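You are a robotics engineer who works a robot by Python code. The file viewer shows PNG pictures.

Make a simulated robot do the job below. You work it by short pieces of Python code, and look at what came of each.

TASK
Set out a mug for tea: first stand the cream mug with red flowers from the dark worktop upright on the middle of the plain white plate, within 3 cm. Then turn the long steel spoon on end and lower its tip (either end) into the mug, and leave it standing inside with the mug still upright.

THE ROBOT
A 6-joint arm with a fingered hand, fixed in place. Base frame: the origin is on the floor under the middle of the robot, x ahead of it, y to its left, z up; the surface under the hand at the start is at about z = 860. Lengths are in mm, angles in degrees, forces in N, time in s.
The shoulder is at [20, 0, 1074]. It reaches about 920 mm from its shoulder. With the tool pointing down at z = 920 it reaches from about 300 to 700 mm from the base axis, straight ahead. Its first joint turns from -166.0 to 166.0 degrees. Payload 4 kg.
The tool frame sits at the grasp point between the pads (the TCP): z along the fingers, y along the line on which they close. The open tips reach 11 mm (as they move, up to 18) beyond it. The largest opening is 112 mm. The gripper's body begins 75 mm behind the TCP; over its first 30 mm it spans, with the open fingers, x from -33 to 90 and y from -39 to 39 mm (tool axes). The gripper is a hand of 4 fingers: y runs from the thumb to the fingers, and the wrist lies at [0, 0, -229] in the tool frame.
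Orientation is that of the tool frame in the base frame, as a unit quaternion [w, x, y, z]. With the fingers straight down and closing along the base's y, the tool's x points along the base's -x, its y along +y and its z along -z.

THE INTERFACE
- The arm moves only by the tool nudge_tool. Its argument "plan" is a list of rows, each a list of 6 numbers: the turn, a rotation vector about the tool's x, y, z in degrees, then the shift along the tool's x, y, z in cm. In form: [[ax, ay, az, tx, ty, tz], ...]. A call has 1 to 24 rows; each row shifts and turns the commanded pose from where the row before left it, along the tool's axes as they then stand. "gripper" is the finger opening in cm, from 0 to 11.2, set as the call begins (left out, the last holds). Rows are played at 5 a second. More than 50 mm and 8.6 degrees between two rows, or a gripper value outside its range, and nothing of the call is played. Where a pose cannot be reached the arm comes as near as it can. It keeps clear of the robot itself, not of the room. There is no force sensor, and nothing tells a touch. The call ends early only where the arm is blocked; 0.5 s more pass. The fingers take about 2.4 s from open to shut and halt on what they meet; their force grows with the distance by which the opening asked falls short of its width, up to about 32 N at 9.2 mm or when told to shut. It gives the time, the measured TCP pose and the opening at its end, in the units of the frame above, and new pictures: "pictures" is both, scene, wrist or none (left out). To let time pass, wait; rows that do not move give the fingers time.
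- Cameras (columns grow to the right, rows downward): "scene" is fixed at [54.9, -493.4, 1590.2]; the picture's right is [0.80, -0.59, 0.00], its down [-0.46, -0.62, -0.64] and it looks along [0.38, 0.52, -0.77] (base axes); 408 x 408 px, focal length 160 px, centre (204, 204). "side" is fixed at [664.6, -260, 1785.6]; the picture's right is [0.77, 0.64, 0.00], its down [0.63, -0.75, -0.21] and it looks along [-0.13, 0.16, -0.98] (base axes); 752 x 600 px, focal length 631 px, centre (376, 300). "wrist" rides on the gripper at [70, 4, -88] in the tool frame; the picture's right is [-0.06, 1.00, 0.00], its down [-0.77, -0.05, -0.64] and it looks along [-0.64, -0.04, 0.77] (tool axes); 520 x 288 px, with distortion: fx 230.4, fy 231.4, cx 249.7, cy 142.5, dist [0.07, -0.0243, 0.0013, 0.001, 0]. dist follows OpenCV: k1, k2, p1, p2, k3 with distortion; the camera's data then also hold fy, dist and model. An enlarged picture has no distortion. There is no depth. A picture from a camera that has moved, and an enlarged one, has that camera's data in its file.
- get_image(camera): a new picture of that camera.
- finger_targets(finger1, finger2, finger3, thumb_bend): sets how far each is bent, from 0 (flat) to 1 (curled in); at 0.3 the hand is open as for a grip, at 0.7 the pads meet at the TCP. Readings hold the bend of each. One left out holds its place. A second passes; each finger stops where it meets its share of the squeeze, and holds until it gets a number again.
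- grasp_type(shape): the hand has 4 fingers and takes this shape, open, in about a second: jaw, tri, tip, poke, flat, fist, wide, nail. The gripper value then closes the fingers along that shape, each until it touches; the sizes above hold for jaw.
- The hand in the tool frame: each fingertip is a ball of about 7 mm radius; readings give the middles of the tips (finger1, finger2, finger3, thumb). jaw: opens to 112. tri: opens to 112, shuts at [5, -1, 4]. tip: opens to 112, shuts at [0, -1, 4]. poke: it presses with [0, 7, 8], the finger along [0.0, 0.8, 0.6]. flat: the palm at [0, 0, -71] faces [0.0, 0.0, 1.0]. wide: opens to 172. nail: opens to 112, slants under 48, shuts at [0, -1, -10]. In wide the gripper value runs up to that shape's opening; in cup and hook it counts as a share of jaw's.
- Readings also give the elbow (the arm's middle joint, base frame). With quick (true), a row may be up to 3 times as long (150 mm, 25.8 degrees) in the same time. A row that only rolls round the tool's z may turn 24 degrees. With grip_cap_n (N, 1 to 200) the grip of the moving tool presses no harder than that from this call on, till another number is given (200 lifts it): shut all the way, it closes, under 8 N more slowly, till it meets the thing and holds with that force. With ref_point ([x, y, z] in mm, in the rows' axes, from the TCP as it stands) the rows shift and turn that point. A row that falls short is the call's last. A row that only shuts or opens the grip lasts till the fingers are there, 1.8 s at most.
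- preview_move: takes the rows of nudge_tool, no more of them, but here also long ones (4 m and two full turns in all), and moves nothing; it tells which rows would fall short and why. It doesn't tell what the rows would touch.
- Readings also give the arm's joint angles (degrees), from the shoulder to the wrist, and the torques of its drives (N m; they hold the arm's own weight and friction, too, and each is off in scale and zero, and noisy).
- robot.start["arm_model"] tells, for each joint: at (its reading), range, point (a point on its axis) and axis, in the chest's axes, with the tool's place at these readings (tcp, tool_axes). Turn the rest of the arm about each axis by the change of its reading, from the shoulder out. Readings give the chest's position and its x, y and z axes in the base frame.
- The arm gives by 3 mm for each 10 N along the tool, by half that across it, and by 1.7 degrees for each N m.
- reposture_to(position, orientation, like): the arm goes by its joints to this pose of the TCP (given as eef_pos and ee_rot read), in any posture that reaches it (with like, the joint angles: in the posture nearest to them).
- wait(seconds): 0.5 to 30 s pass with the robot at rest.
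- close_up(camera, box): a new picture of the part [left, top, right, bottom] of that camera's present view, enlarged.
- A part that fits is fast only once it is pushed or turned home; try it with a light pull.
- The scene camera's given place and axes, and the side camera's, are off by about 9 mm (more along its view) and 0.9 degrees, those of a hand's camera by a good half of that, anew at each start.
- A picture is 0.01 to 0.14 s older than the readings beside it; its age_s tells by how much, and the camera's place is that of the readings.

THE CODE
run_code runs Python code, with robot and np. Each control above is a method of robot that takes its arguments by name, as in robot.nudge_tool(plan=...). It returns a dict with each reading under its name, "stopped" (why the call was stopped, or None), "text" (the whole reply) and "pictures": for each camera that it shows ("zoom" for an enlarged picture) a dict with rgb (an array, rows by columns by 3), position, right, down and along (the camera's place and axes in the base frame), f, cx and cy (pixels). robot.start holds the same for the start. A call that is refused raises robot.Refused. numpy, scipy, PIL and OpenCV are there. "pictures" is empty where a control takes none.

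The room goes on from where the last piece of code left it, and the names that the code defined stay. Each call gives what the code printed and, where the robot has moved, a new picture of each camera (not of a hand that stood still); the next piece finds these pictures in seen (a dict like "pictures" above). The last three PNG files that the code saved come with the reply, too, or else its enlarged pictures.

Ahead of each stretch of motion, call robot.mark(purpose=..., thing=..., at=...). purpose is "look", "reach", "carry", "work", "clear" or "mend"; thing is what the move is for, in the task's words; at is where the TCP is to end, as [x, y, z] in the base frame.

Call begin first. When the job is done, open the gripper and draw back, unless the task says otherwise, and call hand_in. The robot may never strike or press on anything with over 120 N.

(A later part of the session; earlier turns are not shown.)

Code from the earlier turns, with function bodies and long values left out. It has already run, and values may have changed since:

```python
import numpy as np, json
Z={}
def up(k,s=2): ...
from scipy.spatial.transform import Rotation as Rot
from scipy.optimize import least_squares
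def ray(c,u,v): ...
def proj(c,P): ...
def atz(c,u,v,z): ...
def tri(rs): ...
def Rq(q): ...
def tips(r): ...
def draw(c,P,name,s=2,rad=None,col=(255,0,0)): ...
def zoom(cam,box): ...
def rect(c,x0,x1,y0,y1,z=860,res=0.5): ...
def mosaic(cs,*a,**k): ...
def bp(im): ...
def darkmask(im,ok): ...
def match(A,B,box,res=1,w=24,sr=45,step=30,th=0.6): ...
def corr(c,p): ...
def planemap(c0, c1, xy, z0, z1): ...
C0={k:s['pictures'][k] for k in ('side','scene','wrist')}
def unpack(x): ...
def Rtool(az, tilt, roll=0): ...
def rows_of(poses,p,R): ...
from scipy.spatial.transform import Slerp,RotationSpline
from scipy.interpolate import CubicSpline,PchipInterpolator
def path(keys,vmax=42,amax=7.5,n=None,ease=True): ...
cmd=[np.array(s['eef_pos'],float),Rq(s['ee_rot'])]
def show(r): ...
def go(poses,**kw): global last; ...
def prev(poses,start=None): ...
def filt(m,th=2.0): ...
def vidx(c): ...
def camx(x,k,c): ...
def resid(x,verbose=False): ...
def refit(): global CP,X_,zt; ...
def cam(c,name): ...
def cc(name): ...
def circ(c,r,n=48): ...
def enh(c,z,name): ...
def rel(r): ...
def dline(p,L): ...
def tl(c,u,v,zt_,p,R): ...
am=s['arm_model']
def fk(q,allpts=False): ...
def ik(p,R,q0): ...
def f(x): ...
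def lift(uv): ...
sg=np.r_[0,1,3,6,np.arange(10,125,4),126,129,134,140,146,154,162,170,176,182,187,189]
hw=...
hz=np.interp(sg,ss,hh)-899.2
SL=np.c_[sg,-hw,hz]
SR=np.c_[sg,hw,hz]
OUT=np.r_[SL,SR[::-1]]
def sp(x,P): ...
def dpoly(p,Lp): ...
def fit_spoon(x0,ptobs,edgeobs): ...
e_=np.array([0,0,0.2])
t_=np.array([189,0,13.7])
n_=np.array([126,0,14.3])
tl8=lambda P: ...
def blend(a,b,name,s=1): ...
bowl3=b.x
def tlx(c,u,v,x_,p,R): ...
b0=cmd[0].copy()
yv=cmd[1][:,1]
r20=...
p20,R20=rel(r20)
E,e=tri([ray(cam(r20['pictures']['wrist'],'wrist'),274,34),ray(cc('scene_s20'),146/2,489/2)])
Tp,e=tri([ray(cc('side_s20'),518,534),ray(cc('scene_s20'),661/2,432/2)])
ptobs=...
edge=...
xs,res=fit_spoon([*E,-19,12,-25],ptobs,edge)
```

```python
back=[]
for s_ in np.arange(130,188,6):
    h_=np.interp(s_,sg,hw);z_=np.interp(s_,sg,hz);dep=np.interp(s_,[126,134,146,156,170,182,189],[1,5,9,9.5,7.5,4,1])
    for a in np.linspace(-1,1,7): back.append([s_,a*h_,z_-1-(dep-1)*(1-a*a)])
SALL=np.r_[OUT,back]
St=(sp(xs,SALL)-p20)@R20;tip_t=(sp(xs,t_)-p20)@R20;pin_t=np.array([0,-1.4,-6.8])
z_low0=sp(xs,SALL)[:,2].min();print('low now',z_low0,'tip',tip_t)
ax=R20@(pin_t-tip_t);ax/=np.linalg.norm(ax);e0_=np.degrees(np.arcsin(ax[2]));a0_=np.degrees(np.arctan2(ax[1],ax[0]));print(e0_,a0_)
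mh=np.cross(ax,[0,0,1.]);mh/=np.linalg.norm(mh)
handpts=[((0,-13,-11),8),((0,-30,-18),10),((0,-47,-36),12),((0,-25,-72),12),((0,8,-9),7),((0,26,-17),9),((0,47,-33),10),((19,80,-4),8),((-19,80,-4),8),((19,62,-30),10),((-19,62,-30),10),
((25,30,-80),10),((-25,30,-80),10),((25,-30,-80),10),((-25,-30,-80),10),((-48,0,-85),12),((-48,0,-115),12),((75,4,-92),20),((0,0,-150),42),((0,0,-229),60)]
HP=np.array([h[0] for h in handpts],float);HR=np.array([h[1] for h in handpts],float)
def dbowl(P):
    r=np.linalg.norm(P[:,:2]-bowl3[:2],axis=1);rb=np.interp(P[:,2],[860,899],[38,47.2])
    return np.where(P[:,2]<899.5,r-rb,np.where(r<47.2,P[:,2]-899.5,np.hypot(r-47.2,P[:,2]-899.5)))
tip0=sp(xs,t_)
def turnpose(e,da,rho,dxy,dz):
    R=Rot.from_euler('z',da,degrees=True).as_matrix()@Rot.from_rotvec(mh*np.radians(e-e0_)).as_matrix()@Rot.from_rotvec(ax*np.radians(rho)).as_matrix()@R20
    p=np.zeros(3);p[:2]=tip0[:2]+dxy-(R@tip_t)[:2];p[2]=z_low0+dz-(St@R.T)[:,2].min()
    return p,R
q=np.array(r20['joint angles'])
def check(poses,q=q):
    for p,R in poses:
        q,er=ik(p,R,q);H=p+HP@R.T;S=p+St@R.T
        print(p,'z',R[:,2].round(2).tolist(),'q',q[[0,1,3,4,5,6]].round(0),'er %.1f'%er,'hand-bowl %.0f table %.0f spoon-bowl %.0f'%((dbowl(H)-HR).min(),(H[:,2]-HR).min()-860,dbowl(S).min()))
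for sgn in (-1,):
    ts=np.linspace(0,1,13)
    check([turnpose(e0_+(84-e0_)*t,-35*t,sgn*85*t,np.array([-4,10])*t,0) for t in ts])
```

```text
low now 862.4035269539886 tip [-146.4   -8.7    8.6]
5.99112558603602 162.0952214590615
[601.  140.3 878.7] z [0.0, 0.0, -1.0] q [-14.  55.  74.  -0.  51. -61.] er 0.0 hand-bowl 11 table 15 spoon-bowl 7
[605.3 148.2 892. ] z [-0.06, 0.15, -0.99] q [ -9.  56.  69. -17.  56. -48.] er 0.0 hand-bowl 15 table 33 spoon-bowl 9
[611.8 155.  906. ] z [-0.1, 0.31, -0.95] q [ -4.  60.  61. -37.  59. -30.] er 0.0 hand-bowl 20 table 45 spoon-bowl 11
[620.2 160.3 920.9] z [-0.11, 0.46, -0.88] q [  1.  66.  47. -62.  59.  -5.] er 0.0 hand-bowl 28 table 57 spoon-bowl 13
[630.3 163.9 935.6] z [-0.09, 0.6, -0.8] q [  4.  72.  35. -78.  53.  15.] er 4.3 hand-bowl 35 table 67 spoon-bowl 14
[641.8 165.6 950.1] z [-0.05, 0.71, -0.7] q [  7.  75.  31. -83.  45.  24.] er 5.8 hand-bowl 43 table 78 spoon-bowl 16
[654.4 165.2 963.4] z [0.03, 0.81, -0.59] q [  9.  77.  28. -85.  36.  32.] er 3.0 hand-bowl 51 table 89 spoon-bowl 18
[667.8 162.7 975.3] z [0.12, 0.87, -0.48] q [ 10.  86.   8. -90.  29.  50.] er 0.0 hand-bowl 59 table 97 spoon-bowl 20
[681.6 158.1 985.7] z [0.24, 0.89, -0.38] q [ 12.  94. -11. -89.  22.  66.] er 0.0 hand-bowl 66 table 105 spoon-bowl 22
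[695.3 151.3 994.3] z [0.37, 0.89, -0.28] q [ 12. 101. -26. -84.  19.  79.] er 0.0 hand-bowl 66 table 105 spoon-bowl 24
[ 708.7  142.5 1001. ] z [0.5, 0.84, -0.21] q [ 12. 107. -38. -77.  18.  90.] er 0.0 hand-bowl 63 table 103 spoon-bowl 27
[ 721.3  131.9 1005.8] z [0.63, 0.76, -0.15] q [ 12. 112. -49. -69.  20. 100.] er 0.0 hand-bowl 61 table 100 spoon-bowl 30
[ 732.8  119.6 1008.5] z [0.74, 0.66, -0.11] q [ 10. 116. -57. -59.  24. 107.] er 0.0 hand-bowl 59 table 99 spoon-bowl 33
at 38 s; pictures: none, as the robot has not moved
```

```python
# analytic IK for this arm (yaw, pitch, pitch, yaw, pitch, roll), elbow up
at=np.array(am['at']);PT=np.array(am['point']);AX=np.array(am['axis'])
def ikfast(p,R,q0):
    idx=[0,1,3,4,5,6];lo=np.array([-164,-84,4,-84,-115,-172]);hi=np.array([164,118,147,84,115,172])
    def f(x):
        q=np.zeros(7);q[idx]=x;pp,RR=fk(q);return np.r_[pp-p,200*Rot.from_matrix(RR@R.T).as_rotvec()]
    so=least_squares(f,np.clip(np.array(q0)[idx],lo+.1,hi-.1),bounds=(lo,hi),xtol=1e-4,ftol=1e-4,max_nfev=25);q=np.zeros(7);q[idx]=so.x;return q,np.linalg.norm(so.fun)
import time;t0=time.time()
for e in (10,25,45,65,82):
    print('e',e)
    for da in (-20,-40,-60,-80,-100):
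        row=[];qq=np.array([-10,50,0,70,-10,40,20.])
        for rho in (-15,-30,-45,-60,-75,-90):
            p,R=turnpose(e,da,rho,np.array([-10,15]),0);q_,er=ikfast(p,R,qq)
            row.append('   ----   ' if er>1 else '%3.0f/%3.0f/%3.0f'%(q_[3],q_[4],q_[6]))
        print('  da',da,' | '.join(row))
print(time.time()-t0)
```

```text
e 10
  da -20  75/-16/-29 |  88/-24/-31 |  98/-33/-36 | 103/-46/-46 | 105/-64/-61 |    ----   
  da -40  64/-10/ -8 |  82/-11/ -9 |  95/-14/-11 | 103/-19/-15 | 106/-30/-25 | 101/-67/-59
  da -60  44/ -3/  9 |  68/  2/  9 |  82/  7/ 12 |  90/ 14/ 19 |  93/ 29/ 33 |  87/ 55/ 58
  da -80    ----    |  40/ 17/ 19 |  58/ 24/ 25 |  65/ 34/ 32 |  64/ 47/ 41 |  53/ 61/ 47
  da -100    ----    |    ----    |    ----    |    ----    |    ----    |    ----   
e 25
  da -20  49/-52/  0 |  72/-43/-15 |  86/-45/-22 |  96/-52/-30 | 101/-63/-41 | 102/-81/-56
  da -40  49/-40/ 12 |  74/-30/ -0 |  89/-29/ -5 |  99/-31/ -9 | 105/-38/-16 | 104/-58/-34
  da -60  41/-31/ 28 |  69/-16/ 17 |  84/ -9/ 17 |  93/ -1/ 22 |  96/ 16/ 37 |  92/ 49/ 67
  da -80    ----    |  56/ -2/ 32 |  70/ 10/ 35 |  75/ 24/ 43 |  73/ 42/ 54 |  62/ 59/ 63
  da -100    ----    |  25/ 16/ 39 |  39/ 30/ 41 |  35/ 44/ 41 |    ----    |    ----   
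e 45
  da -20    ----    |    ----    |  55/-71/ 13 |  78/-64/ -3 |  91/-66/-13 |  99/-74/-25
  da -40    ----    |  48/-63/ 28 |  76/-50/ 11 |  91/-46/  3 | 100/-47/ -2 | 104/-51/ -6
  da -60    ----    |  64/-41/ 29 |  83/-31/ 23 |  94/-21/ 25 |  99/ -4/ 39 |  97/ 36/ 75
  da -80  38/-44/ 54 |  68/-23/ 40 |  81/ -8/ 43 |  86/ 10/ 53 |  85/ 34/ 70 |  74/ 56/ 84
  da -100  47/-24/ 58 |  64/ -5/ 55 |  70/ 14/ 60 |  67/ 33/ 67 |  54/ 52/ 71 |    ----   
e 65
  da -20    ----    |    ----    |    ----    |  39/-82/ 39 |  73/-72/ 16 |  89/-70/  6
  da -40    ----    |    ----    |  49/-72/ 38 |  77/-61/ 22 |  92/-56/ 16 | 101/-50/ 17
  da -60    ----    |  48/-65/ 46 |  76/-51/ 32 |  91/-41/ 30 |  99/-25/ 40 | 101/ 16/ 76
  da -80  41/-62/ 58 |  72/-44/ 43 |  87/-29/ 45 |  94/ -8/ 58 |  94/ 24/ 83 |  85/ 52/103
  da -100  67/-39/ 55 |  81/-22/ 57 |  87/  0/ 68 |  86/ 26/ 86 |  75/ 49/ 97 |  53/ 65/ 96
e 82
  da -20    ----    |    ----    |    ----    |    ----    |  48/-78/ 47 |  76/-68/ 32
  da -40    ----    |    ----    |    ----    |  59/-72/ 43 |  82/-62/ 34 |  95/-52/ 35
  da -60    ----    |    ----    |  66/-66/ 43 |  85/-56/ 37 |  96/-41/ 44 | 101/ -4/ 76
  da -80  32/-76/ 64 |  71/-61/ 44 |  88/-48/ 43 |  97/-28/ 56 |  99/ 13/ 91 |  93/ 47/119
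  da -100  75/-56/ 47 |  90/-41/ 50 |  97/-16/ 68 |  96/ 23/100 |  88/ 49/119 |  72/ 64/121
7.488054037094116
at 38 s; pictures: none, as the robot has not moved
```

```python
KT=np.array([0,1,2,3,4,5.]);KE=[e0_,11,21,36,56,82];KA=[0,-24,-45,-60,-72,-80];KR=[0,-13,-30,-47,-61,-72]
fe,fa,fr_=[PchipInterpolator(KT,k) for k in (KE,KA,KR)]
def build(St,p0,R0,tt,zlow,drift=np.zeros(2)):
    out=[];p=p0.copy();R=R0
    for i,t in enumerate(tt):
        R1=turnpose(float(fe(t)),float(fa(t)),float(fr_(t)),np.zeros(2),0)[1]
        z=(St@R1.T)[:,2];w=np.exp(-(z-z.min())/1.0);c=(St*w[:,None]).sum(0)/w.sum()
        p1=p+R@c-R1@c;p1[2]=zlow-z.min();p1[:2]+=drift/len(tt);p,R=p1,R1;out.append((p.copy(),R))
    return out
tt=np.linspace(0,5,301)[1:]
fine=build(St,p20,R20,tt,z_low0,drift=np.array([0,8.]))
def check(poses,q=np.array(r20['joint angles'])):
    for p,R in poses:
        q,er=ikfast(p,R,q);H=p+HP@R.T;S=p+St@R.T
        print(p,'tip',p+R@tip_t,'z',R[:,2].round(2).tolist(),'q',q[[0,1,3,4,5,6]].round(0),'er %.1f'%er,'hand-bowl %.0f table %.0f spoon-bowl %.0f'%((dbowl(H)-HR).min(),(H[:,2]-HR).min()-860,dbowl(S).min()))
check(fine[14::15])
ang=np.r_[0,np.cumsum([np.degrees(Rot.from_matrix(a[1].T@b[1]).magnitude()) for a,b in zip(fine[:-1],fine[1:])])];print(ang[59::60])
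```

```text
[605.1 153.4 880.1] tip [738.   91.8 869.3] z [0.01, 0.05, -1.0] q [-13.  55.  73.  -4.  51. -52.] er 0.0 hand-bowl 17 table 20 spoon-bowl 8
[610.7 165.7 882.2] tip [735.9  90.1 868.3] z [0.02, 0.11, -0.99] q [-12.  55.  72.  -9.  50. -42.] er 0.0 hand-bowl 24 table 24 spoon-bowl 9
[617.6 176.9 884.9] tip [733.8  88.7 867.3] z [0.05, 0.17, -0.99] q [-12.  56.  72. -13.  47. -34.] er 0.0 hand-bowl 30 table 26 spoon-bowl 10
[625.6 186.9 888.1] tip [731.8  87.7 866.3] z [0.09, 0.22, -0.97] q [-11.  56.  72. -16.  44. -26.] er 0.0 hand-bowl 37 table 28 spoon-bowl 11
[634.9 195.7 892.3] tip [729.9  87.  865.4] z [0.14, 0.28, -0.95] q [-10.  55.  73. -19.  39. -19.] er 0.0 hand-bowl 44 table 31 spoon-bowl 13
[645.3 203.  897.6] tip [728.3  86.5 864.4] z [0.2, 0.33, -0.92] q [-10.  55.  74. -21.  34. -12.] er 0.0 hand-bowl 51 table 33 spoon-bowl 14
[656.2 208.5 903.9] tip [727.   86.3 863.6] z [0.27, 0.38, -0.88] q [ -9.  54.  76. -22.  27.  -6.] er 0.0 hand-bowl 57 table 37 spoon-bowl 16
[667.  211.9 911.1] tip [726.1  86.2 863.3] z [0.35, 0.41, -0.84] q [ -9.  54.  78. -22.  21.  -1.] er 0.0 hand-bowl 59 table 42 spoon-bowl 17
[677.1 213.2 918.8] tip [725.4  86.2 863. ] z [0.42, 0.44, -0.79] q [ -8.  53.  81. -23.  14.   4.] er 0.0 hand-bowl 61 table 47 spoon-bowl 19
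[686.9 212.6 927.4] tip [724.9  86.3 862.7] z [0.5, 0.46, -0.73] q [ -8.  52.  84. -23.   6.   8.] er 0.0 hand-bowl 62 table 53 spoon-bowl 20
[696.1 210.  936.5] tip [724.5  86.3 862.5] z [0.57, 0.47, -0.67] q [ -8.  52.  86. -23.  -1.  13.] er 0.0 hand-bowl 63 table 60 spoon-bowl 22
[704.7 205.8 945.9] tip [724.2  86.4 862.6] z [0.65, 0.46, -0.61] q [ -8.  51.  88. -22.  -8.  18.] er 0.0 hand-bowl 63 table 67 spoon-bowl 24
[712.6 199.7 955.4] tip [723.9  86.4 862.6] z [0.71, 0.44, -0.55] q [ -8.  51.  91. -21. -15.  23.] er 0.0 hand-bowl 64 table 74 spoon-bowl 25
[719.6 191.8 965. ] tip [723.6  86.5 862.7] z [0.77, 0.42, -0.48] q [ -8.  51.  93. -19. -22.  29.] er 0.0 hand-bowl 64 table 82 spoon-bowl 27
[725.3 182.1 974.3] tip [723.3  86.7 862.7] z [0.82, 0.38, -0.42] q [ -8.  50.  94. -17. -28.  35.] er 0.0 hand-bowl 65 table 90 spoon-bowl 28
[729.6 170.6 983.2] tip [723.1  86.9 862.7] z [0.87, 0.34, -0.36] q [ -8.  50.  96. -15. -34.  42.] er 0.0 hand-bowl 65 table 99 spoon-bowl 29
[732.4 157.5 991.3] tip [723.   87.2 862.6] z [0.91, 0.3, -0.3] q [ -8.  50.  98. -13. -40.  50.] er 0.0 hand-bowl 65 table 105 spoon-bowl 29
[733.8 142.6 998.3] tip [722.9  87.5 862.6] z [0.94, 0.25, -0.24] q [ -8.  50.  99. -10. -45.  58.] er 0.0 hand-bowl 65 table 104 spoon-bowl 28
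[ 733.8  126.1 1004. ] tip [722.8  87.9 862.6] z [0.96, 0.21, -0.19] q [ -8.  50. 101.  -6. -50.  68.] er 0.0 hand-bowl 64 table 103 spoon-bowl 28
[ 732.5  108.3 1007.7] tip [722.7  88.3 862.5] z [0.98, 0.16, -0.15] q [ -8.  50. 102.  -1. -54.  78.] er 0.0 hand-bowl 62 table 101 spoon-bowl 26
[ 28.9  60.9  92.2 123.5 155.6]
at 38 s; pictures: none, as the robot has not moved
```

```python
off20=p20-cmd[0]
def sample(fine,ang,a0,a1,N):
    w=np.ones(N);w[[0,-1]]=.35;w[[1,-2]]=.75;aa=a0+(a1-a0)*np.cumsum(w)/w.sum()
    idx=[int(np.argmin(np.abs(ang-a))) for a in aa];return [(fine[i][0]-off20,fine[i][1]) for i in idx]
st1=sample(fine,ang,0,85,16)
t=robot.preview_move(plan=rows_of(st1,*cmd))['text'];print(t)
assert 'every row is in reach' in t
robot.mark(purpose='work',thing='long steel spoon',at=st1[-1][0].round().tolist())
r22=go(st1,pictures='both')
Z['wrist_s22']=zoom('wrist',[180,85,350,180]);Z['scene_s22']=zoom('scene',[205,130,260,185]);Z['side_s22']=zoom('side',[500,150,700,310]);Z['wrist_s22b']=zoom('wrist',[140,15,400,275])
p22,R22=rel(r22);OUTt=St[:len(OUT)]
blend('wrist_s20','wrist_s22','a.png',2);draw(cc('scene_s22'),p22+OUTt@R22.T,'b');draw(cc('wrist_s22b'),p22+OUTt@R22.T,'c',s=3)
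```

```text
every row is in reach
fingertips at the last pose, as now bent (base frame): [[751.0, 219.0, 989.0], [699.0, 205.0, 948.0], [760.0, 184.0, 976.0], [681.0, 206.0, 938.0]]
t 41.5 pos [697.9, 211.2, 937.4] stopped None w 4.4 err [2.1 1.2 0.4] [0.2 0.2 0.2]
 joints [-7.7, 51.9, 0.0, 85.9, -22.7, -1.3, 13.4] tq [-0.37, -23.68, 0.53, -4.71, -0.68, -0.6, 0.04]
 tips [[18.9, 69.5, 0.8], [0.0, 6.7, -9.3], [-19.0, 75.1, -1.2], [0.3, -12.5, -10.0]] [0.23, 0.74, 0.15, 0.91]
at 42 s; pictures: scene, wrist, side, a.png, b.png, c.png
```

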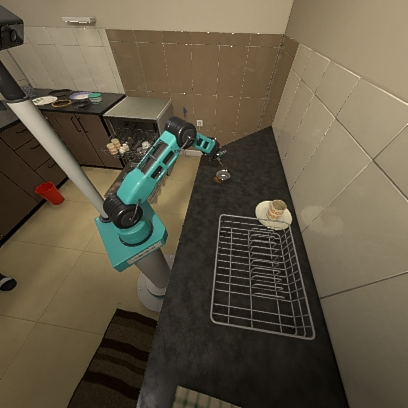

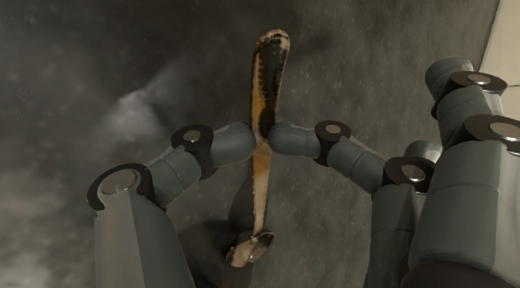

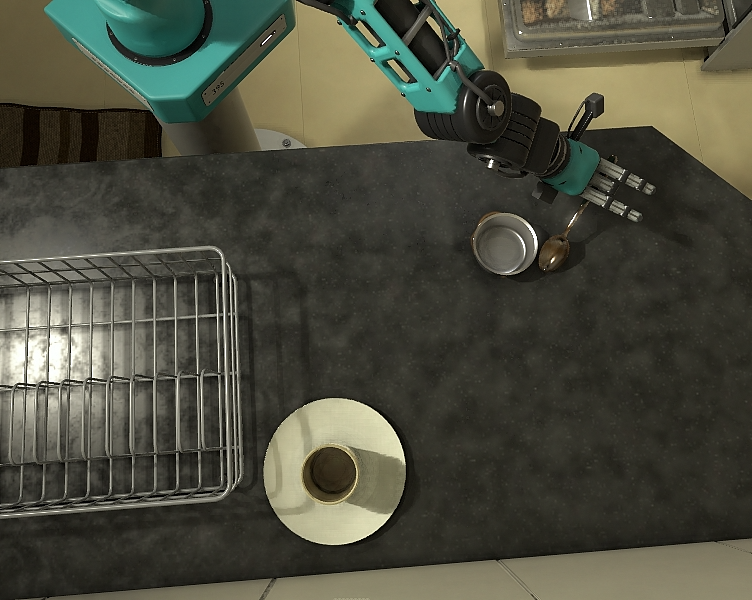

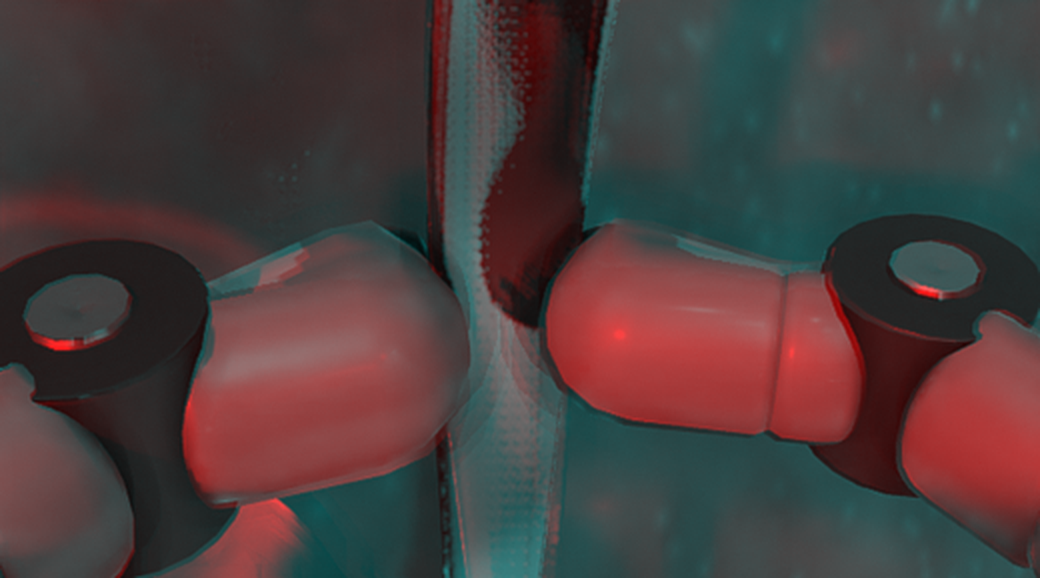

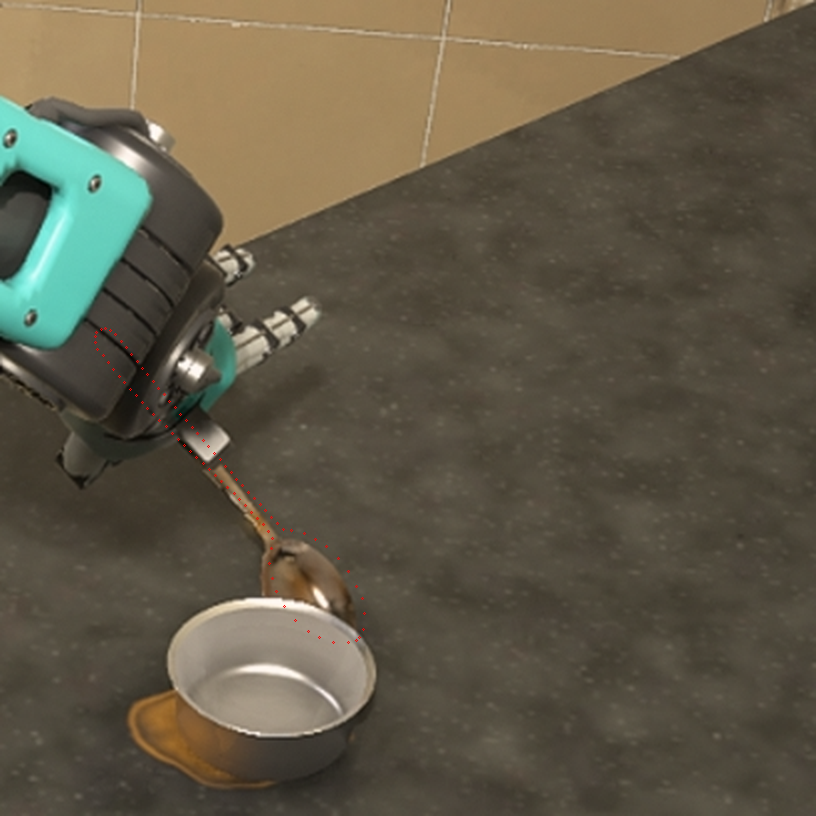

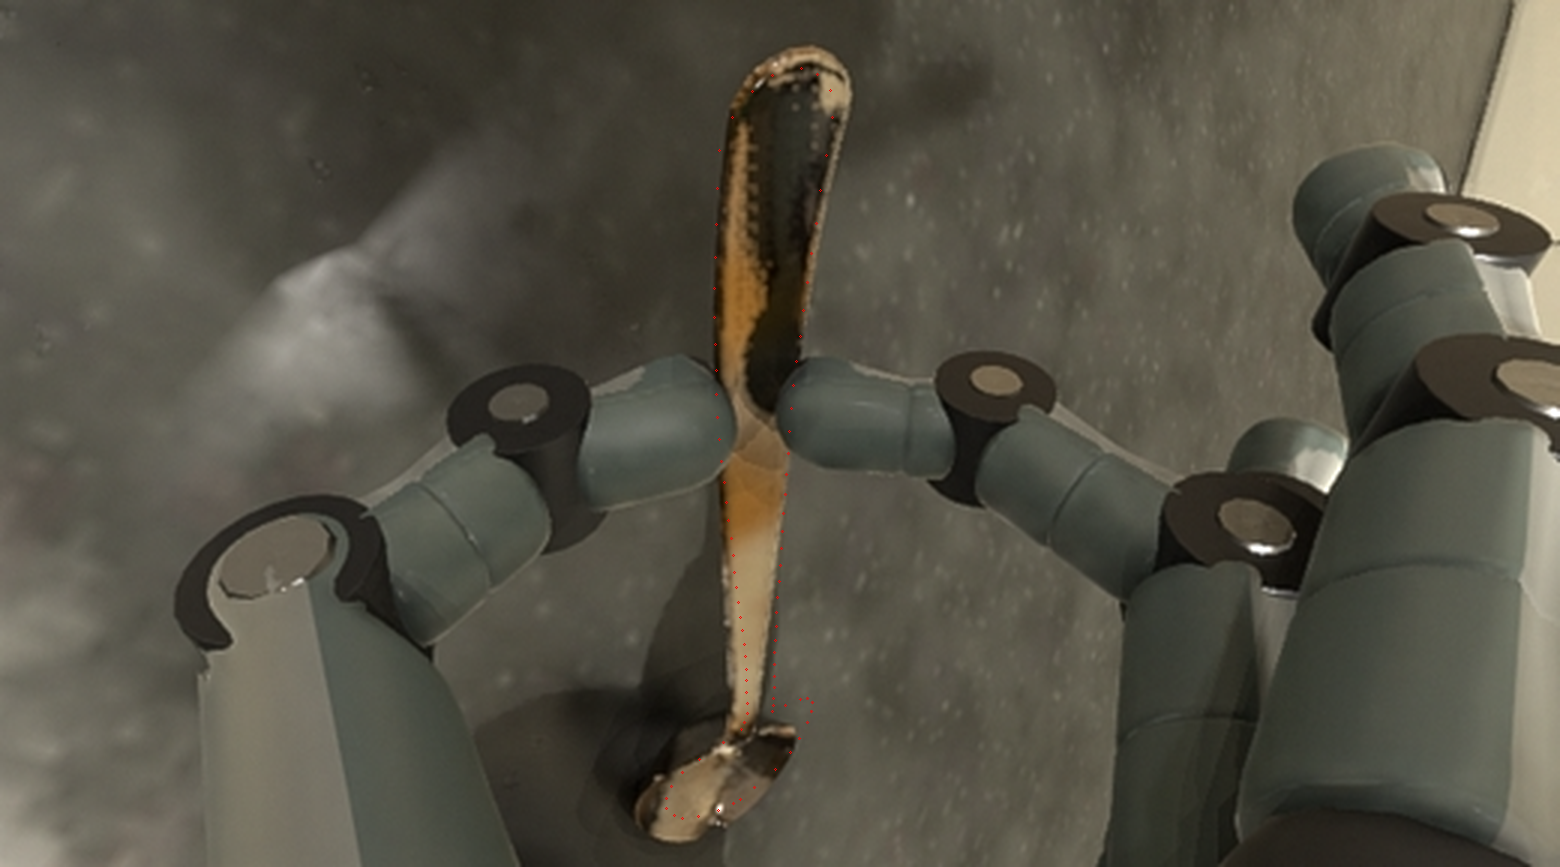

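```python
Z['side_s22b']=zoom('side',[520,190,630,280]);up('side_s22b',1)
def to_x(p,R,xs_,p_old,R_old):
    Rw=R@R_old.T@Rot.from_euler('ZYX',xs_[3:],degrees=True).as_matrix()
    return np.r_[p+R@R_old.T@(xs_[:3]-p_old),Rot.from_matrix(Rw).as_euler('ZYX',degrees=True)]
xs20=xs.copy();x0=to_x(p22,R22,xs20,p20,R20)
draw(cc('side_s22b'),sp(x0,OUT),'side_s22b',s=2)
```

```text
at 42 s; pictures: side_s22b.png
```

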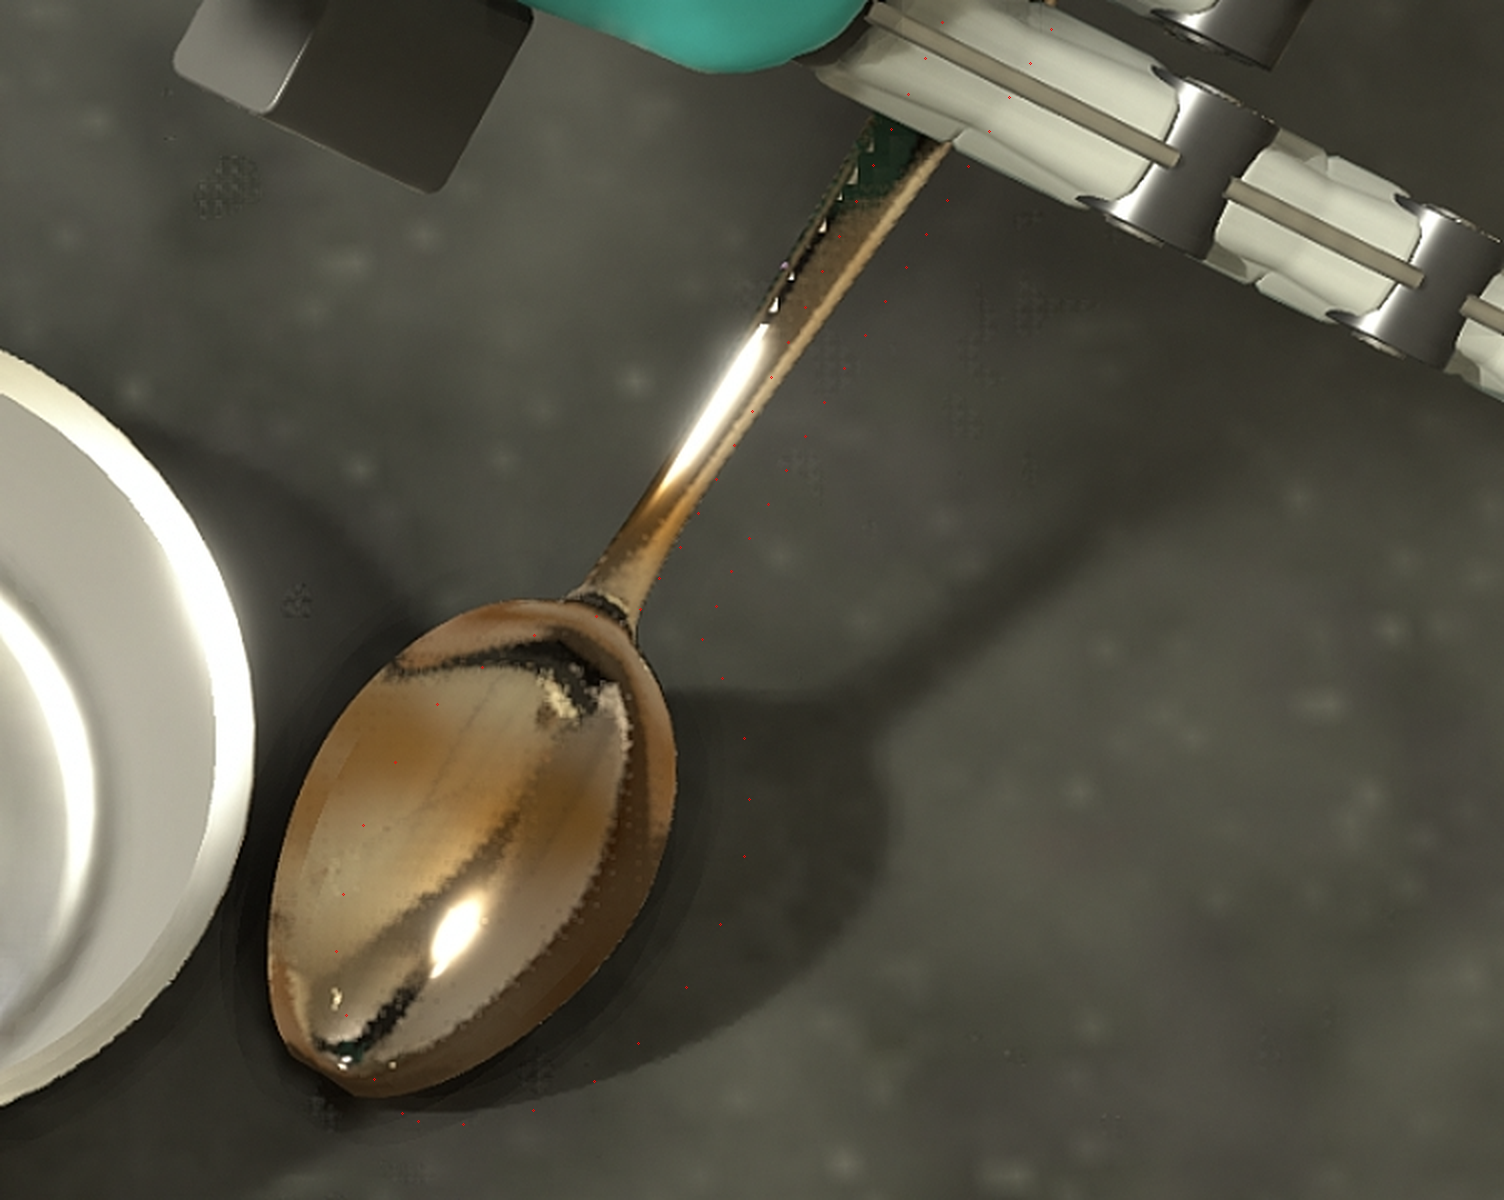

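```python
ptobs=[(cc('wrist_s22b'),(812/3,48/3),e_),(cc('side_s22b'),(318/2,1072/2),t_),(cc('side_s22b'),(612/2,600/2),n_),(cc('wrist_s22b'),(742/3,722/3),n_),(cc('scene_s22'),(272/2,543/2),n_)]
edge=[(cc('side_s22b'),np.array([(480,605),(385,675),(300,800),(268,950),(665,700),(675,800),(620,940),(500,1055),(950,145),(870,120),(790,262),(850,290),(690,520)])/2),
(cc('wrist_s22b'),np.array([(726,150),(843,150),(717,300),(810,300),(724,560),(778,560),(797,735),(637,805),(665,842),(755,800)])/3)]
xs22,res=fit_spoon(x0,ptobs,edge);print(xs22,np.abs(res).max(),np.abs(res).mean())
St=(sp(xs22,SALL)-p22)@R22;tip_t=(sp(xs22,t_)-p22)@R22;z_low1=sp(xs22,SALL)[:,2].min();print(tip_t,z_low1,sp(xs22,t_))
for i in range(8,16,2): print(sg[i],(sp(xs22,SL[i])-p22)@R22,(sp(xs22,SR[i])-p22)@R22)
i0=int(np.argmin(np.abs(ang-85)));tt2=tt[i0+1:]
fine2=build(St,p22,R22,tt2,z_low1,drift=np.array([3,2.]))
check(fine2[14::15],np.array(r22['joint angles']))
p,R=fine2[-1];d=R@(tip_t-pin_t);print(d/np.linalg.norm(d),np.degrees(np.arccos(-d[2]/np.linalg.norm(d))))
draw(cc('wrist_s22b'),sp(xs22,OUT),'c',s=2)
```

```text
[686.6 242.4 964.5 -78.   36.4  18.3] 2.776642917216698 0.5888919667466203
[-146.7  -16.     1. ] 862.4582600176982 [715.6  85.1 862.9]
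26 [16.3 -5.4 -9.5] [15.4  6.  -4.6]
34 [ 8.3 -6.  -8.9] [ 7.5  4.9 -4.2]
42 [ 0.3 -6.6 -8.4] [-0.5  3.9 -3.9]
50 [-7.8 -6.9 -8.4] [-8.5  3.  -4.1]
[706.9 205.8 946.8] tip [715.5  84.8 862.8] z [0.65, 0.46, -0.61] q [ -8.  51.  88. -22.  -8.  18.] er 0.0 hand-bowl 64 table 68 spoon-bowl 19
[715.2 198.4 956.8] tip [715.4  84.7 862.8] z [0.72, 0.44, -0.54] q [ -8.  51.  90. -21. -15.  23.] er 0.0 hand-bowl 64 table 75 spoon-bowl 21
[722.4 189.  966.7] tip [715.4  84.5 862.7] z [0.78, 0.41, -0.48] q [ -7.  51.  92. -19. -22.  29.] er 0.0 hand-bowl 65 table 84 spoon-bowl 22
[728.2 177.9 976.3] tip [715.4  84.5 862.7] z [0.83, 0.38, -0.41] q [ -7.  50.  94. -18. -28.  35.] er 0.0 hand-bowl 66 table 92 spoon-bowl 23
[732.5 165.2 985.2] tip [715.5  84.6 862.7] z [0.87, 0.34, -0.35] q [ -7.  50.  96. -16. -34.  42.] er 0.0 hand-bowl 66 table 101 spoon-bowl 24
[735.2 150.7 993.2] tip [715.7  84.7 862.7] z [0.91, 0.3, -0.29] q [ -7.  50.  97. -13. -39.  49.] er 0.0 hand-bowl 66 table 106 spoon-bowl 25
[ 736.5  134.6 1000. ] tip [715.9  84.9 862.6] z [0.94, 0.25, -0.24] q [ -7.  50.  99. -11. -45.  58.] er 0.0 hand-bowl 66 table 105 spoon-bowl 26
[ 736.4  117.  1005.2] tip [716.2  85.2 862.6] z [0.96, 0.2, -0.19] q [ -7.  50. 101.  -7. -50.  67.] er 0.0 hand-bowl 65 table 104 spoon-bowl 25
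[-0.1 -0.1 -1. ] 7.221574127983221
at 42 s; pictures: c.png
```

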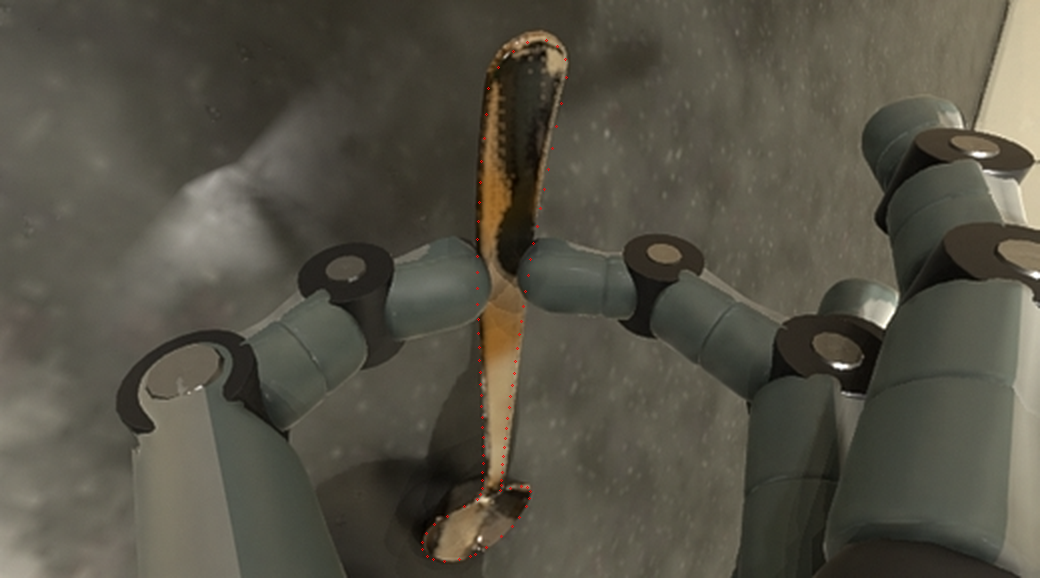

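```python
off22=p22-cmd[0]
ang2=np.cumsum([np.degrees(Rot.from_matrix(a[1].T@b[1]).magnitude()) for a,b in zip([(p22,R22)]+fine2[:-1],fine2)])
N=13;w=np.ones(N);w[0]=.35;w[1]=.75;w[-1]=.6;w[-2]=.85;aa=ang2[-1]*np.cumsum(w)/w.sum()
st2=[]
for a in aa:
    i=int(np.argmin(np.abs(ang2-a)));fr=a/ang2[-1]
    st2.append((fine2[i][0]-off22*[1,1,0]+[0,0,np.interp(fr,[0,.6,.85,.95,1],[0,1,3,8,14])],fine2[i][1]))
st2+=[(st2[-1][0]+[0,-2,12],st2[-1][1]),(st2[-1][0]+[0,-3,18],st2[-1][1])]
t=robot.preview_move(plan=rows_of(st2,*cmd))['text'];print(t)
assert 'every row is in reach' in t
robot.mark(purpose='work',thing='long steel spoon',at=st2[-1][0].round().tolist())
r23=go(st2,pictures='both')
Z['wrist_s23']=zoom('wrist',[180,85,350,180]);Z['scene_s23']=zoom('scene',[205,130,260,185]);Z['wrist_s23b']=zoom('wrist',[140,15,400,275])
p23,R23=rel(r23);OUTt=St[:len(OUT)]
blend('wrist_s22','wrist_s23','a.png',2);draw(cc('scene_s23'),p23+OUTt@R23.T,'b');draw(cc('wrist_s23b'),p23+OUTt@R23.T,'c',s=3)
sd=cam(C0['side'],'side')
print('rack',tri([ray(sd,220,250),ray(cc('scene_all'),88,267)]),tri([ray(sd,227,494),ray(cc('scene_plate'),578/2,523/2)]))
```

```text
every row is in reach
fingertips at the last pose, as now bent (base frame): [[751.0, 33.0, 1071.0], [726.0, 87.0, 1043.0], [745.0, 19.0, 1036.0], [722.0, 105.0, 1040.0]]
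t 44.9 pos [734.6, 95.2, 1039.0] stopped None w 4.3 err [ 1.7 -0.2 -1.2] [-0.2  0.1 -0. ]
 joints [-6.2, 46.8, 0.0, 102.5, -4.4, -50.6, 75.5] tq [0.13, -22.28, 0.59, -4.89, -0.24, -0.81, -0.05]
 tips [[18.9, 69.5, 0.8], [0.0, 6.7, -9.3], [-19.0, 75.1, -1.2], [0.3, -12.5, -10.0]] [0.23, 0.74, 0.15, 0.91]
rack (array([ 374.5, -213.8,  983.8]), [1.1, 1.1]) (array([ 589.2, -428.5,  981.7]), [0.5, 0.5])
at 45 s; pictures: scene, wrist, side, a.png, b.png, c.png
```

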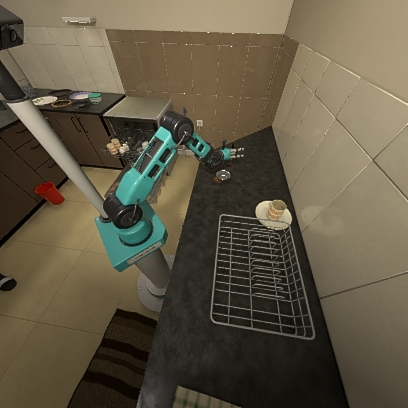

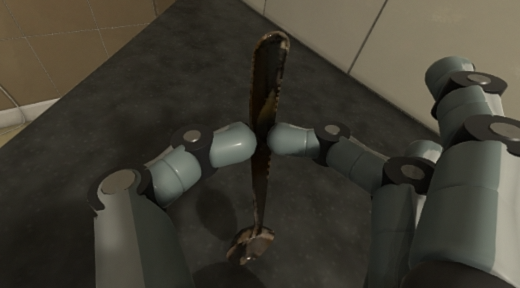

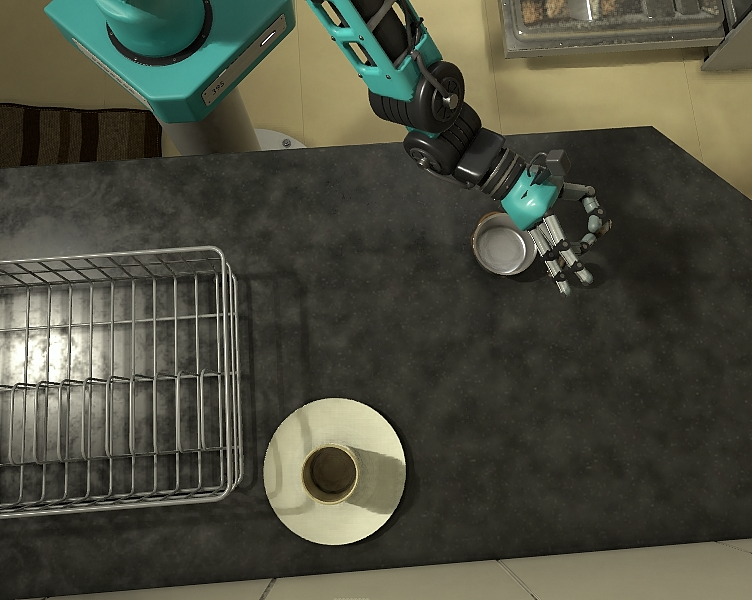

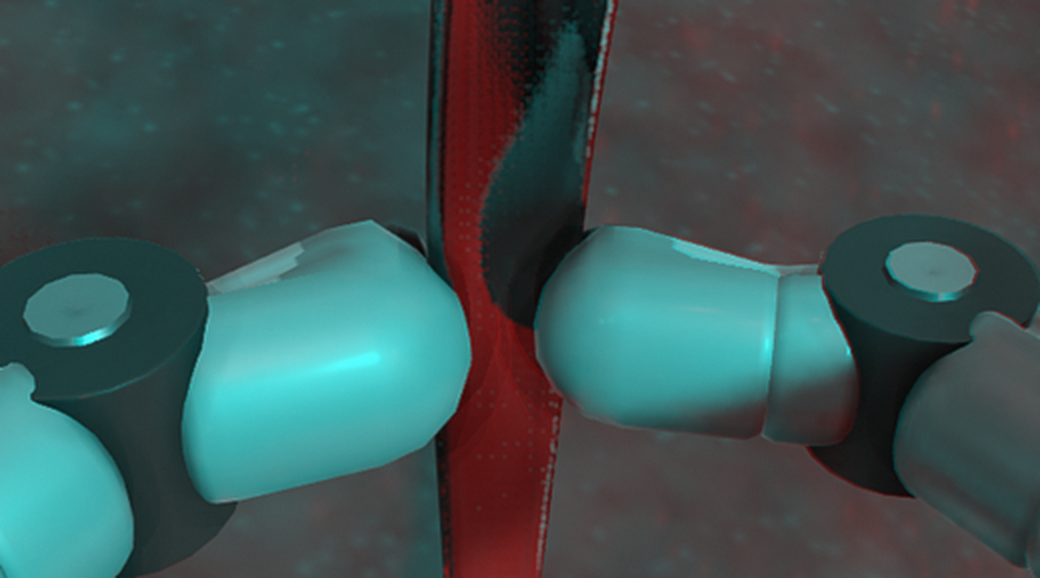

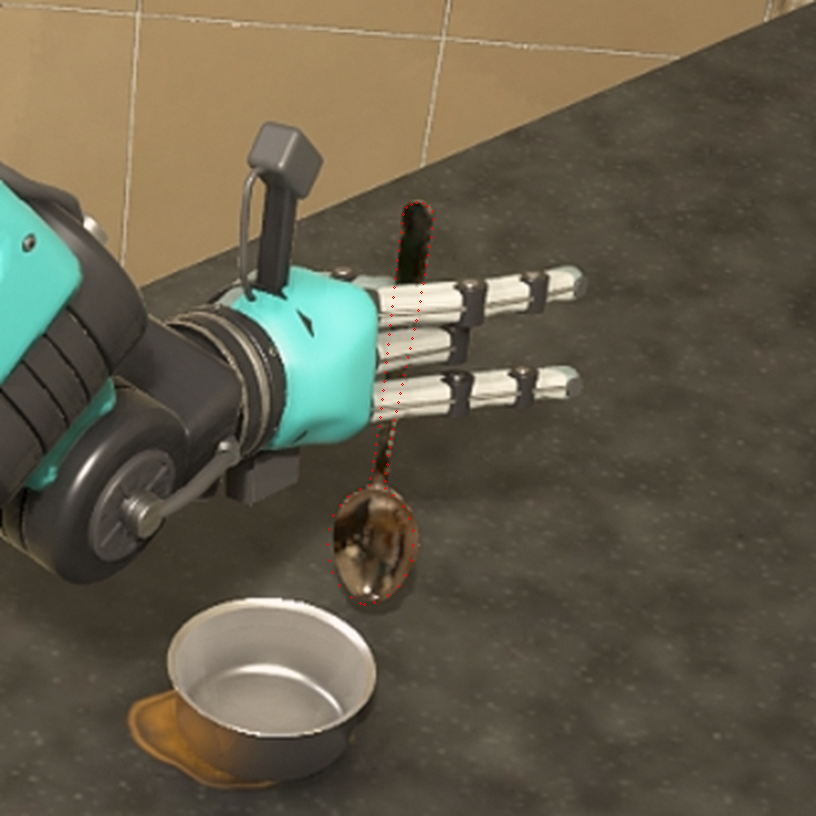

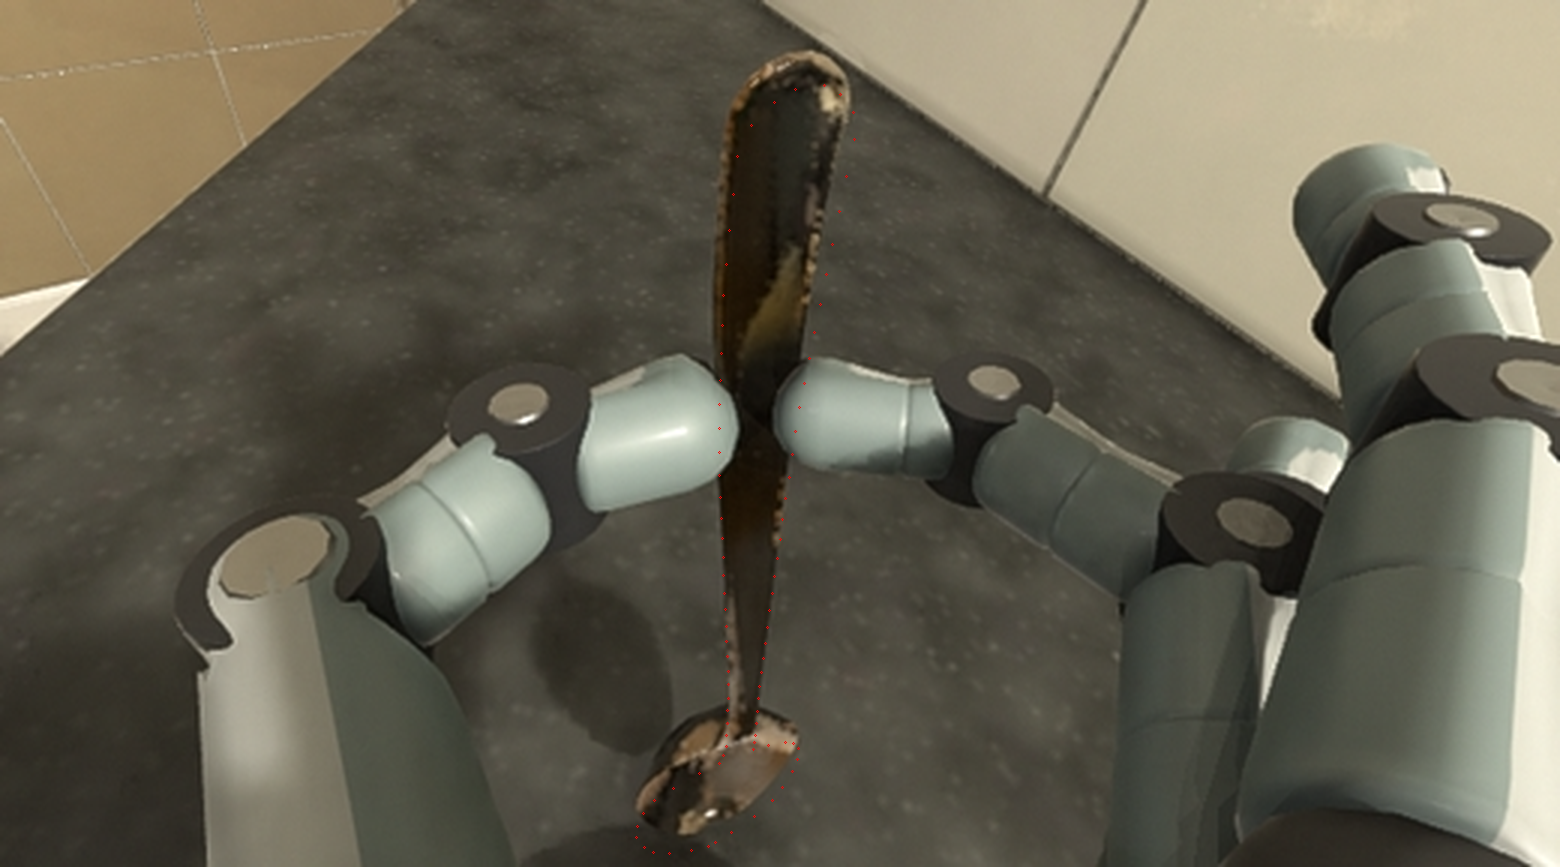

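```python
x0=to_x(p23,R23,xs22,p22,R22)
ptobs=[(cc('wrist_s23b'),(812/3,53/3),e_),(cc('scene_s23'),(418/2,200/2),e_),(cc('scene_s23'),(373/2,602/2),t_),(cc('scene_s23'),(380/2,482/2),n_),(cc('wrist_s23b'),(742/3,735/3),n_)]
edge=[(cc('scene_s23'),np.array([(333,535),(419,540),(340,575),(411,575),(345,500),(410,502),(402,215),(432,215),(397,275),(426,275)])/2),
(cc('wrist_s23b'),np.array([(724,150),(841,150),(716,300),(810,300),(722,560),(777,560),(799,740),(637,805),(680,833)])/3)]
xs23,res=fit_spoon(x0,ptobs,edge);print(xs23,np.abs(res).max(),np.abs(res).mean())
St=(sp(xs23,SALL)-p23)@R23;tip_t=(sp(xs23,t_)-p23)@R23;print(tip_t,sp(xs23,t_))
Rsp_t=R23.T@Rot.from_euler('ZYX',xs23[3:],degrees=True).as_matrix();print(Rsp_t.round(2).tolist())
# mug now
robs=[('side_mug5',[(247,318),(465,318),(356,202),(356,432),(280,236),(433,238),(280,400),(432,400)],1),('scene_mug5',[(364,390),(565,440),(440,337),(490,490),(400,455),(530,375)],2)]
def f(x): return [np.linalg.norm(atz(cc(k),a/sc,b/sc,x[2])[:2]-x[:2])-x[3] for k,P,sc in robs for a,b in P]
so=least_squares(f,[668,-332,959,37]);mug2=so.x;print('mug',mug2,np.abs(so.fun).max())
mug1=tri([ray(cc('side_mug'),392,285),ray(cc('scene_mug'),452/2,328/2)])[0]
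A=[(300,198),(340,192),(400,208),(440,255),(453,310),(440,365),(400,408)];B=[(284,300),(295,345),(330,380),(375,390),(420,375),(447,340),(300,250)]
def f(x): return [np.linalg.norm(atz(cc('side_mug'),*a,x[0])[:2]-mug1[:2])-x[1] for a in A]+[np.linalg.norm(atz(cc('side_mug5'),*a,x[0]+3)[:2]-mug2[:2])-x[1] for a in B]
so=least_squares(f,[866,31]);print('floor',so.x,so.fun.round(1))
def spoonR(az,lean):
    # tool orientation: spoon's chord leaning toward its back, which faces azimuth az
    a=(pin_t-tip_t)/np.linalg.norm(pin_t-tip_t);bk=-Rsp_t[:,2];bk=bk-a*(bk@a);bk/=np.linalg.norm(bk)
    h=np.array([np.cos(np.radians(az)),np.sin(np.radians(az)),0]);l=np.radians(lean)
    aw=np.cos(l)*np.array([0,0,1.])+np.sin(l)*h;bw=np.cos(l)*h-np.sin(l)*np.array([0,0,1.])
    return np.c_[aw,bw,np.cross(aw,bw)]@np.c_[a,bk,np.cross(a,bk)].T
def bytip(T,R): return np.array(T,float)-R@tip_t,R
for az in (-15,-5):
  for ln in (7,19):
    p,R=bytip([668,-332,870],spoonR(az,ln));H=p+HP@R.T
    drack=np.hypot(np.maximum((H[:,0]+H[:,1]-161)/2**.5-4,0),np.maximum(H[:,2]-987,0))-HR
    print(az,ln,p,R[:,2].round(2).tolist(),ikfast(p,R,[26,50,0,100,0,-50,90])[0].round(0),'rack',drack.min().round(),drack.argmin())
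```

```text
[ 730.9   99.8 1082.4  -86.4   86.3   60.9] 1.756789251791588 0.5143169322781238
[-145.4  -14.8    5. ] [720.1  80.3 894.2]
[[-0.98, -0.06, -0.18], [-0.12, 0.92, 0.37], [0.14, 0.39, -0.91]]
mug [ 668.1 -333.4  961.2   36.6] 0.9203217908009549
floor [864.   32.5] [ 0.7  0.4  0.8 -0.2 -0.6 -0.4  0.1 -0.1  0.   0.1  0.1  0.3 -0.7 -0.5]
-15 7 [ 689.7 -341.9 1014.3] [0.77, -0.61, -0.19] [ 19.  53.   0.  92.  25. -40. 103.] rack 43.0 8
-15 19 [ 718.2 -349.5 1006.3] [0.71, -0.59, -0.38] [ 19.  54.   0.  80.  20. -19.  92.] rack 56.0 8
-5 7 [ 691.1 -337.9 1014.3] [0.87, -0.46, -0.19] [ 25.  51.   0.  94.   4. -45.  85.] rack 38.0 19
-5 19 [ 720.4 -340.5 1006.3] [0.81, -0.46, -0.38] [ 24.  52.   0.  83.   6. -23.  82.] rack 65.0 8
at 45 s; pictures: none, as the robot has not moved
```

```python
Rin=spoonR(-8,7);offc=np.array([1.7,0.5,-0.8])
tipn=cmd[0]+cmd[1]@tip_t
sl=Slerp([0,1],Rot.from_matrix([cmd[1],Rin]))
keys=[tuple(cmd),bytip([722,62,935],sl(.06).as_matrix()),bytip([724,-60,985],sl(.36).as_matrix()),bytip([698,-235,1003],sl(.78).as_matrix()),bytip(np.array([669,-326,996])-offc,sl(.99).as_matrix()),bytip(np.array([667,-333,978])-offc,Rin)]
pc=path(keys,vmax=30);print(len(pc))
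t=robot.preview_move(plan=rows_of(pc,*cmd))['text'];print(t)
assert 'every row is in reach' in t
robot.mark(purpose='carry',thing='long steel spoon',at=pc[-1][0].round().tolist())
r24=go(pc,pictures='both')
Z['scene_s24']=zoom('scene',[250,165,310,225]);Z['wrist_s24']=zoom('wrist',[170,185,340,288]);Z['side_s24']=zoom('side',[260,420,410,550])
p24,R24=rel(r24);OUTt=St[:len(OUT)];PP=np.r_[p24+OUTt@R24.T,circ(mug2[:3],mug2[3])]
print('tip',p24+R24@tip_t)
draw(cc('scene_s24'),PP,'a');draw(cc('wrist_s24'),PP,'b');draw(cc('side_s24'),PP,'c',s=1)
```

```text
19
every row is in reach
fingertips at the last pose, as now bent (base frame): [[662.0, -400.0, 1151.0], [678.0, -342.0, 1126.0], [648.0, -405.0, 1115.0], [687.0, -325.0, 1124.0]]
t 49.2 pos [689.4, -340.0, 1122.7] stopped None w 3.8 err [ 1.4  0.6 -0.4] [-0.3  0.   0. ]
 joints [24.0, 40.7, 0.0, 92.5, 8.2, -31.9, 87.5] tq [0.23, -22.0, 0.44, -5.38, 0.09, -0.93, 0.05]
 tips [[18.9, 69.5, 0.8], [0.0, 6.7, -9.3], [-19.0, 75.1, -1.2], [0.3, -12.5, -10.0]] [0.23, 0.74, 0.15, 0.91]
tip [ 666.6 -333.7  978.4]
at 49 s; pictures: scene, wrist, side, a.png, b.png, c.png
```

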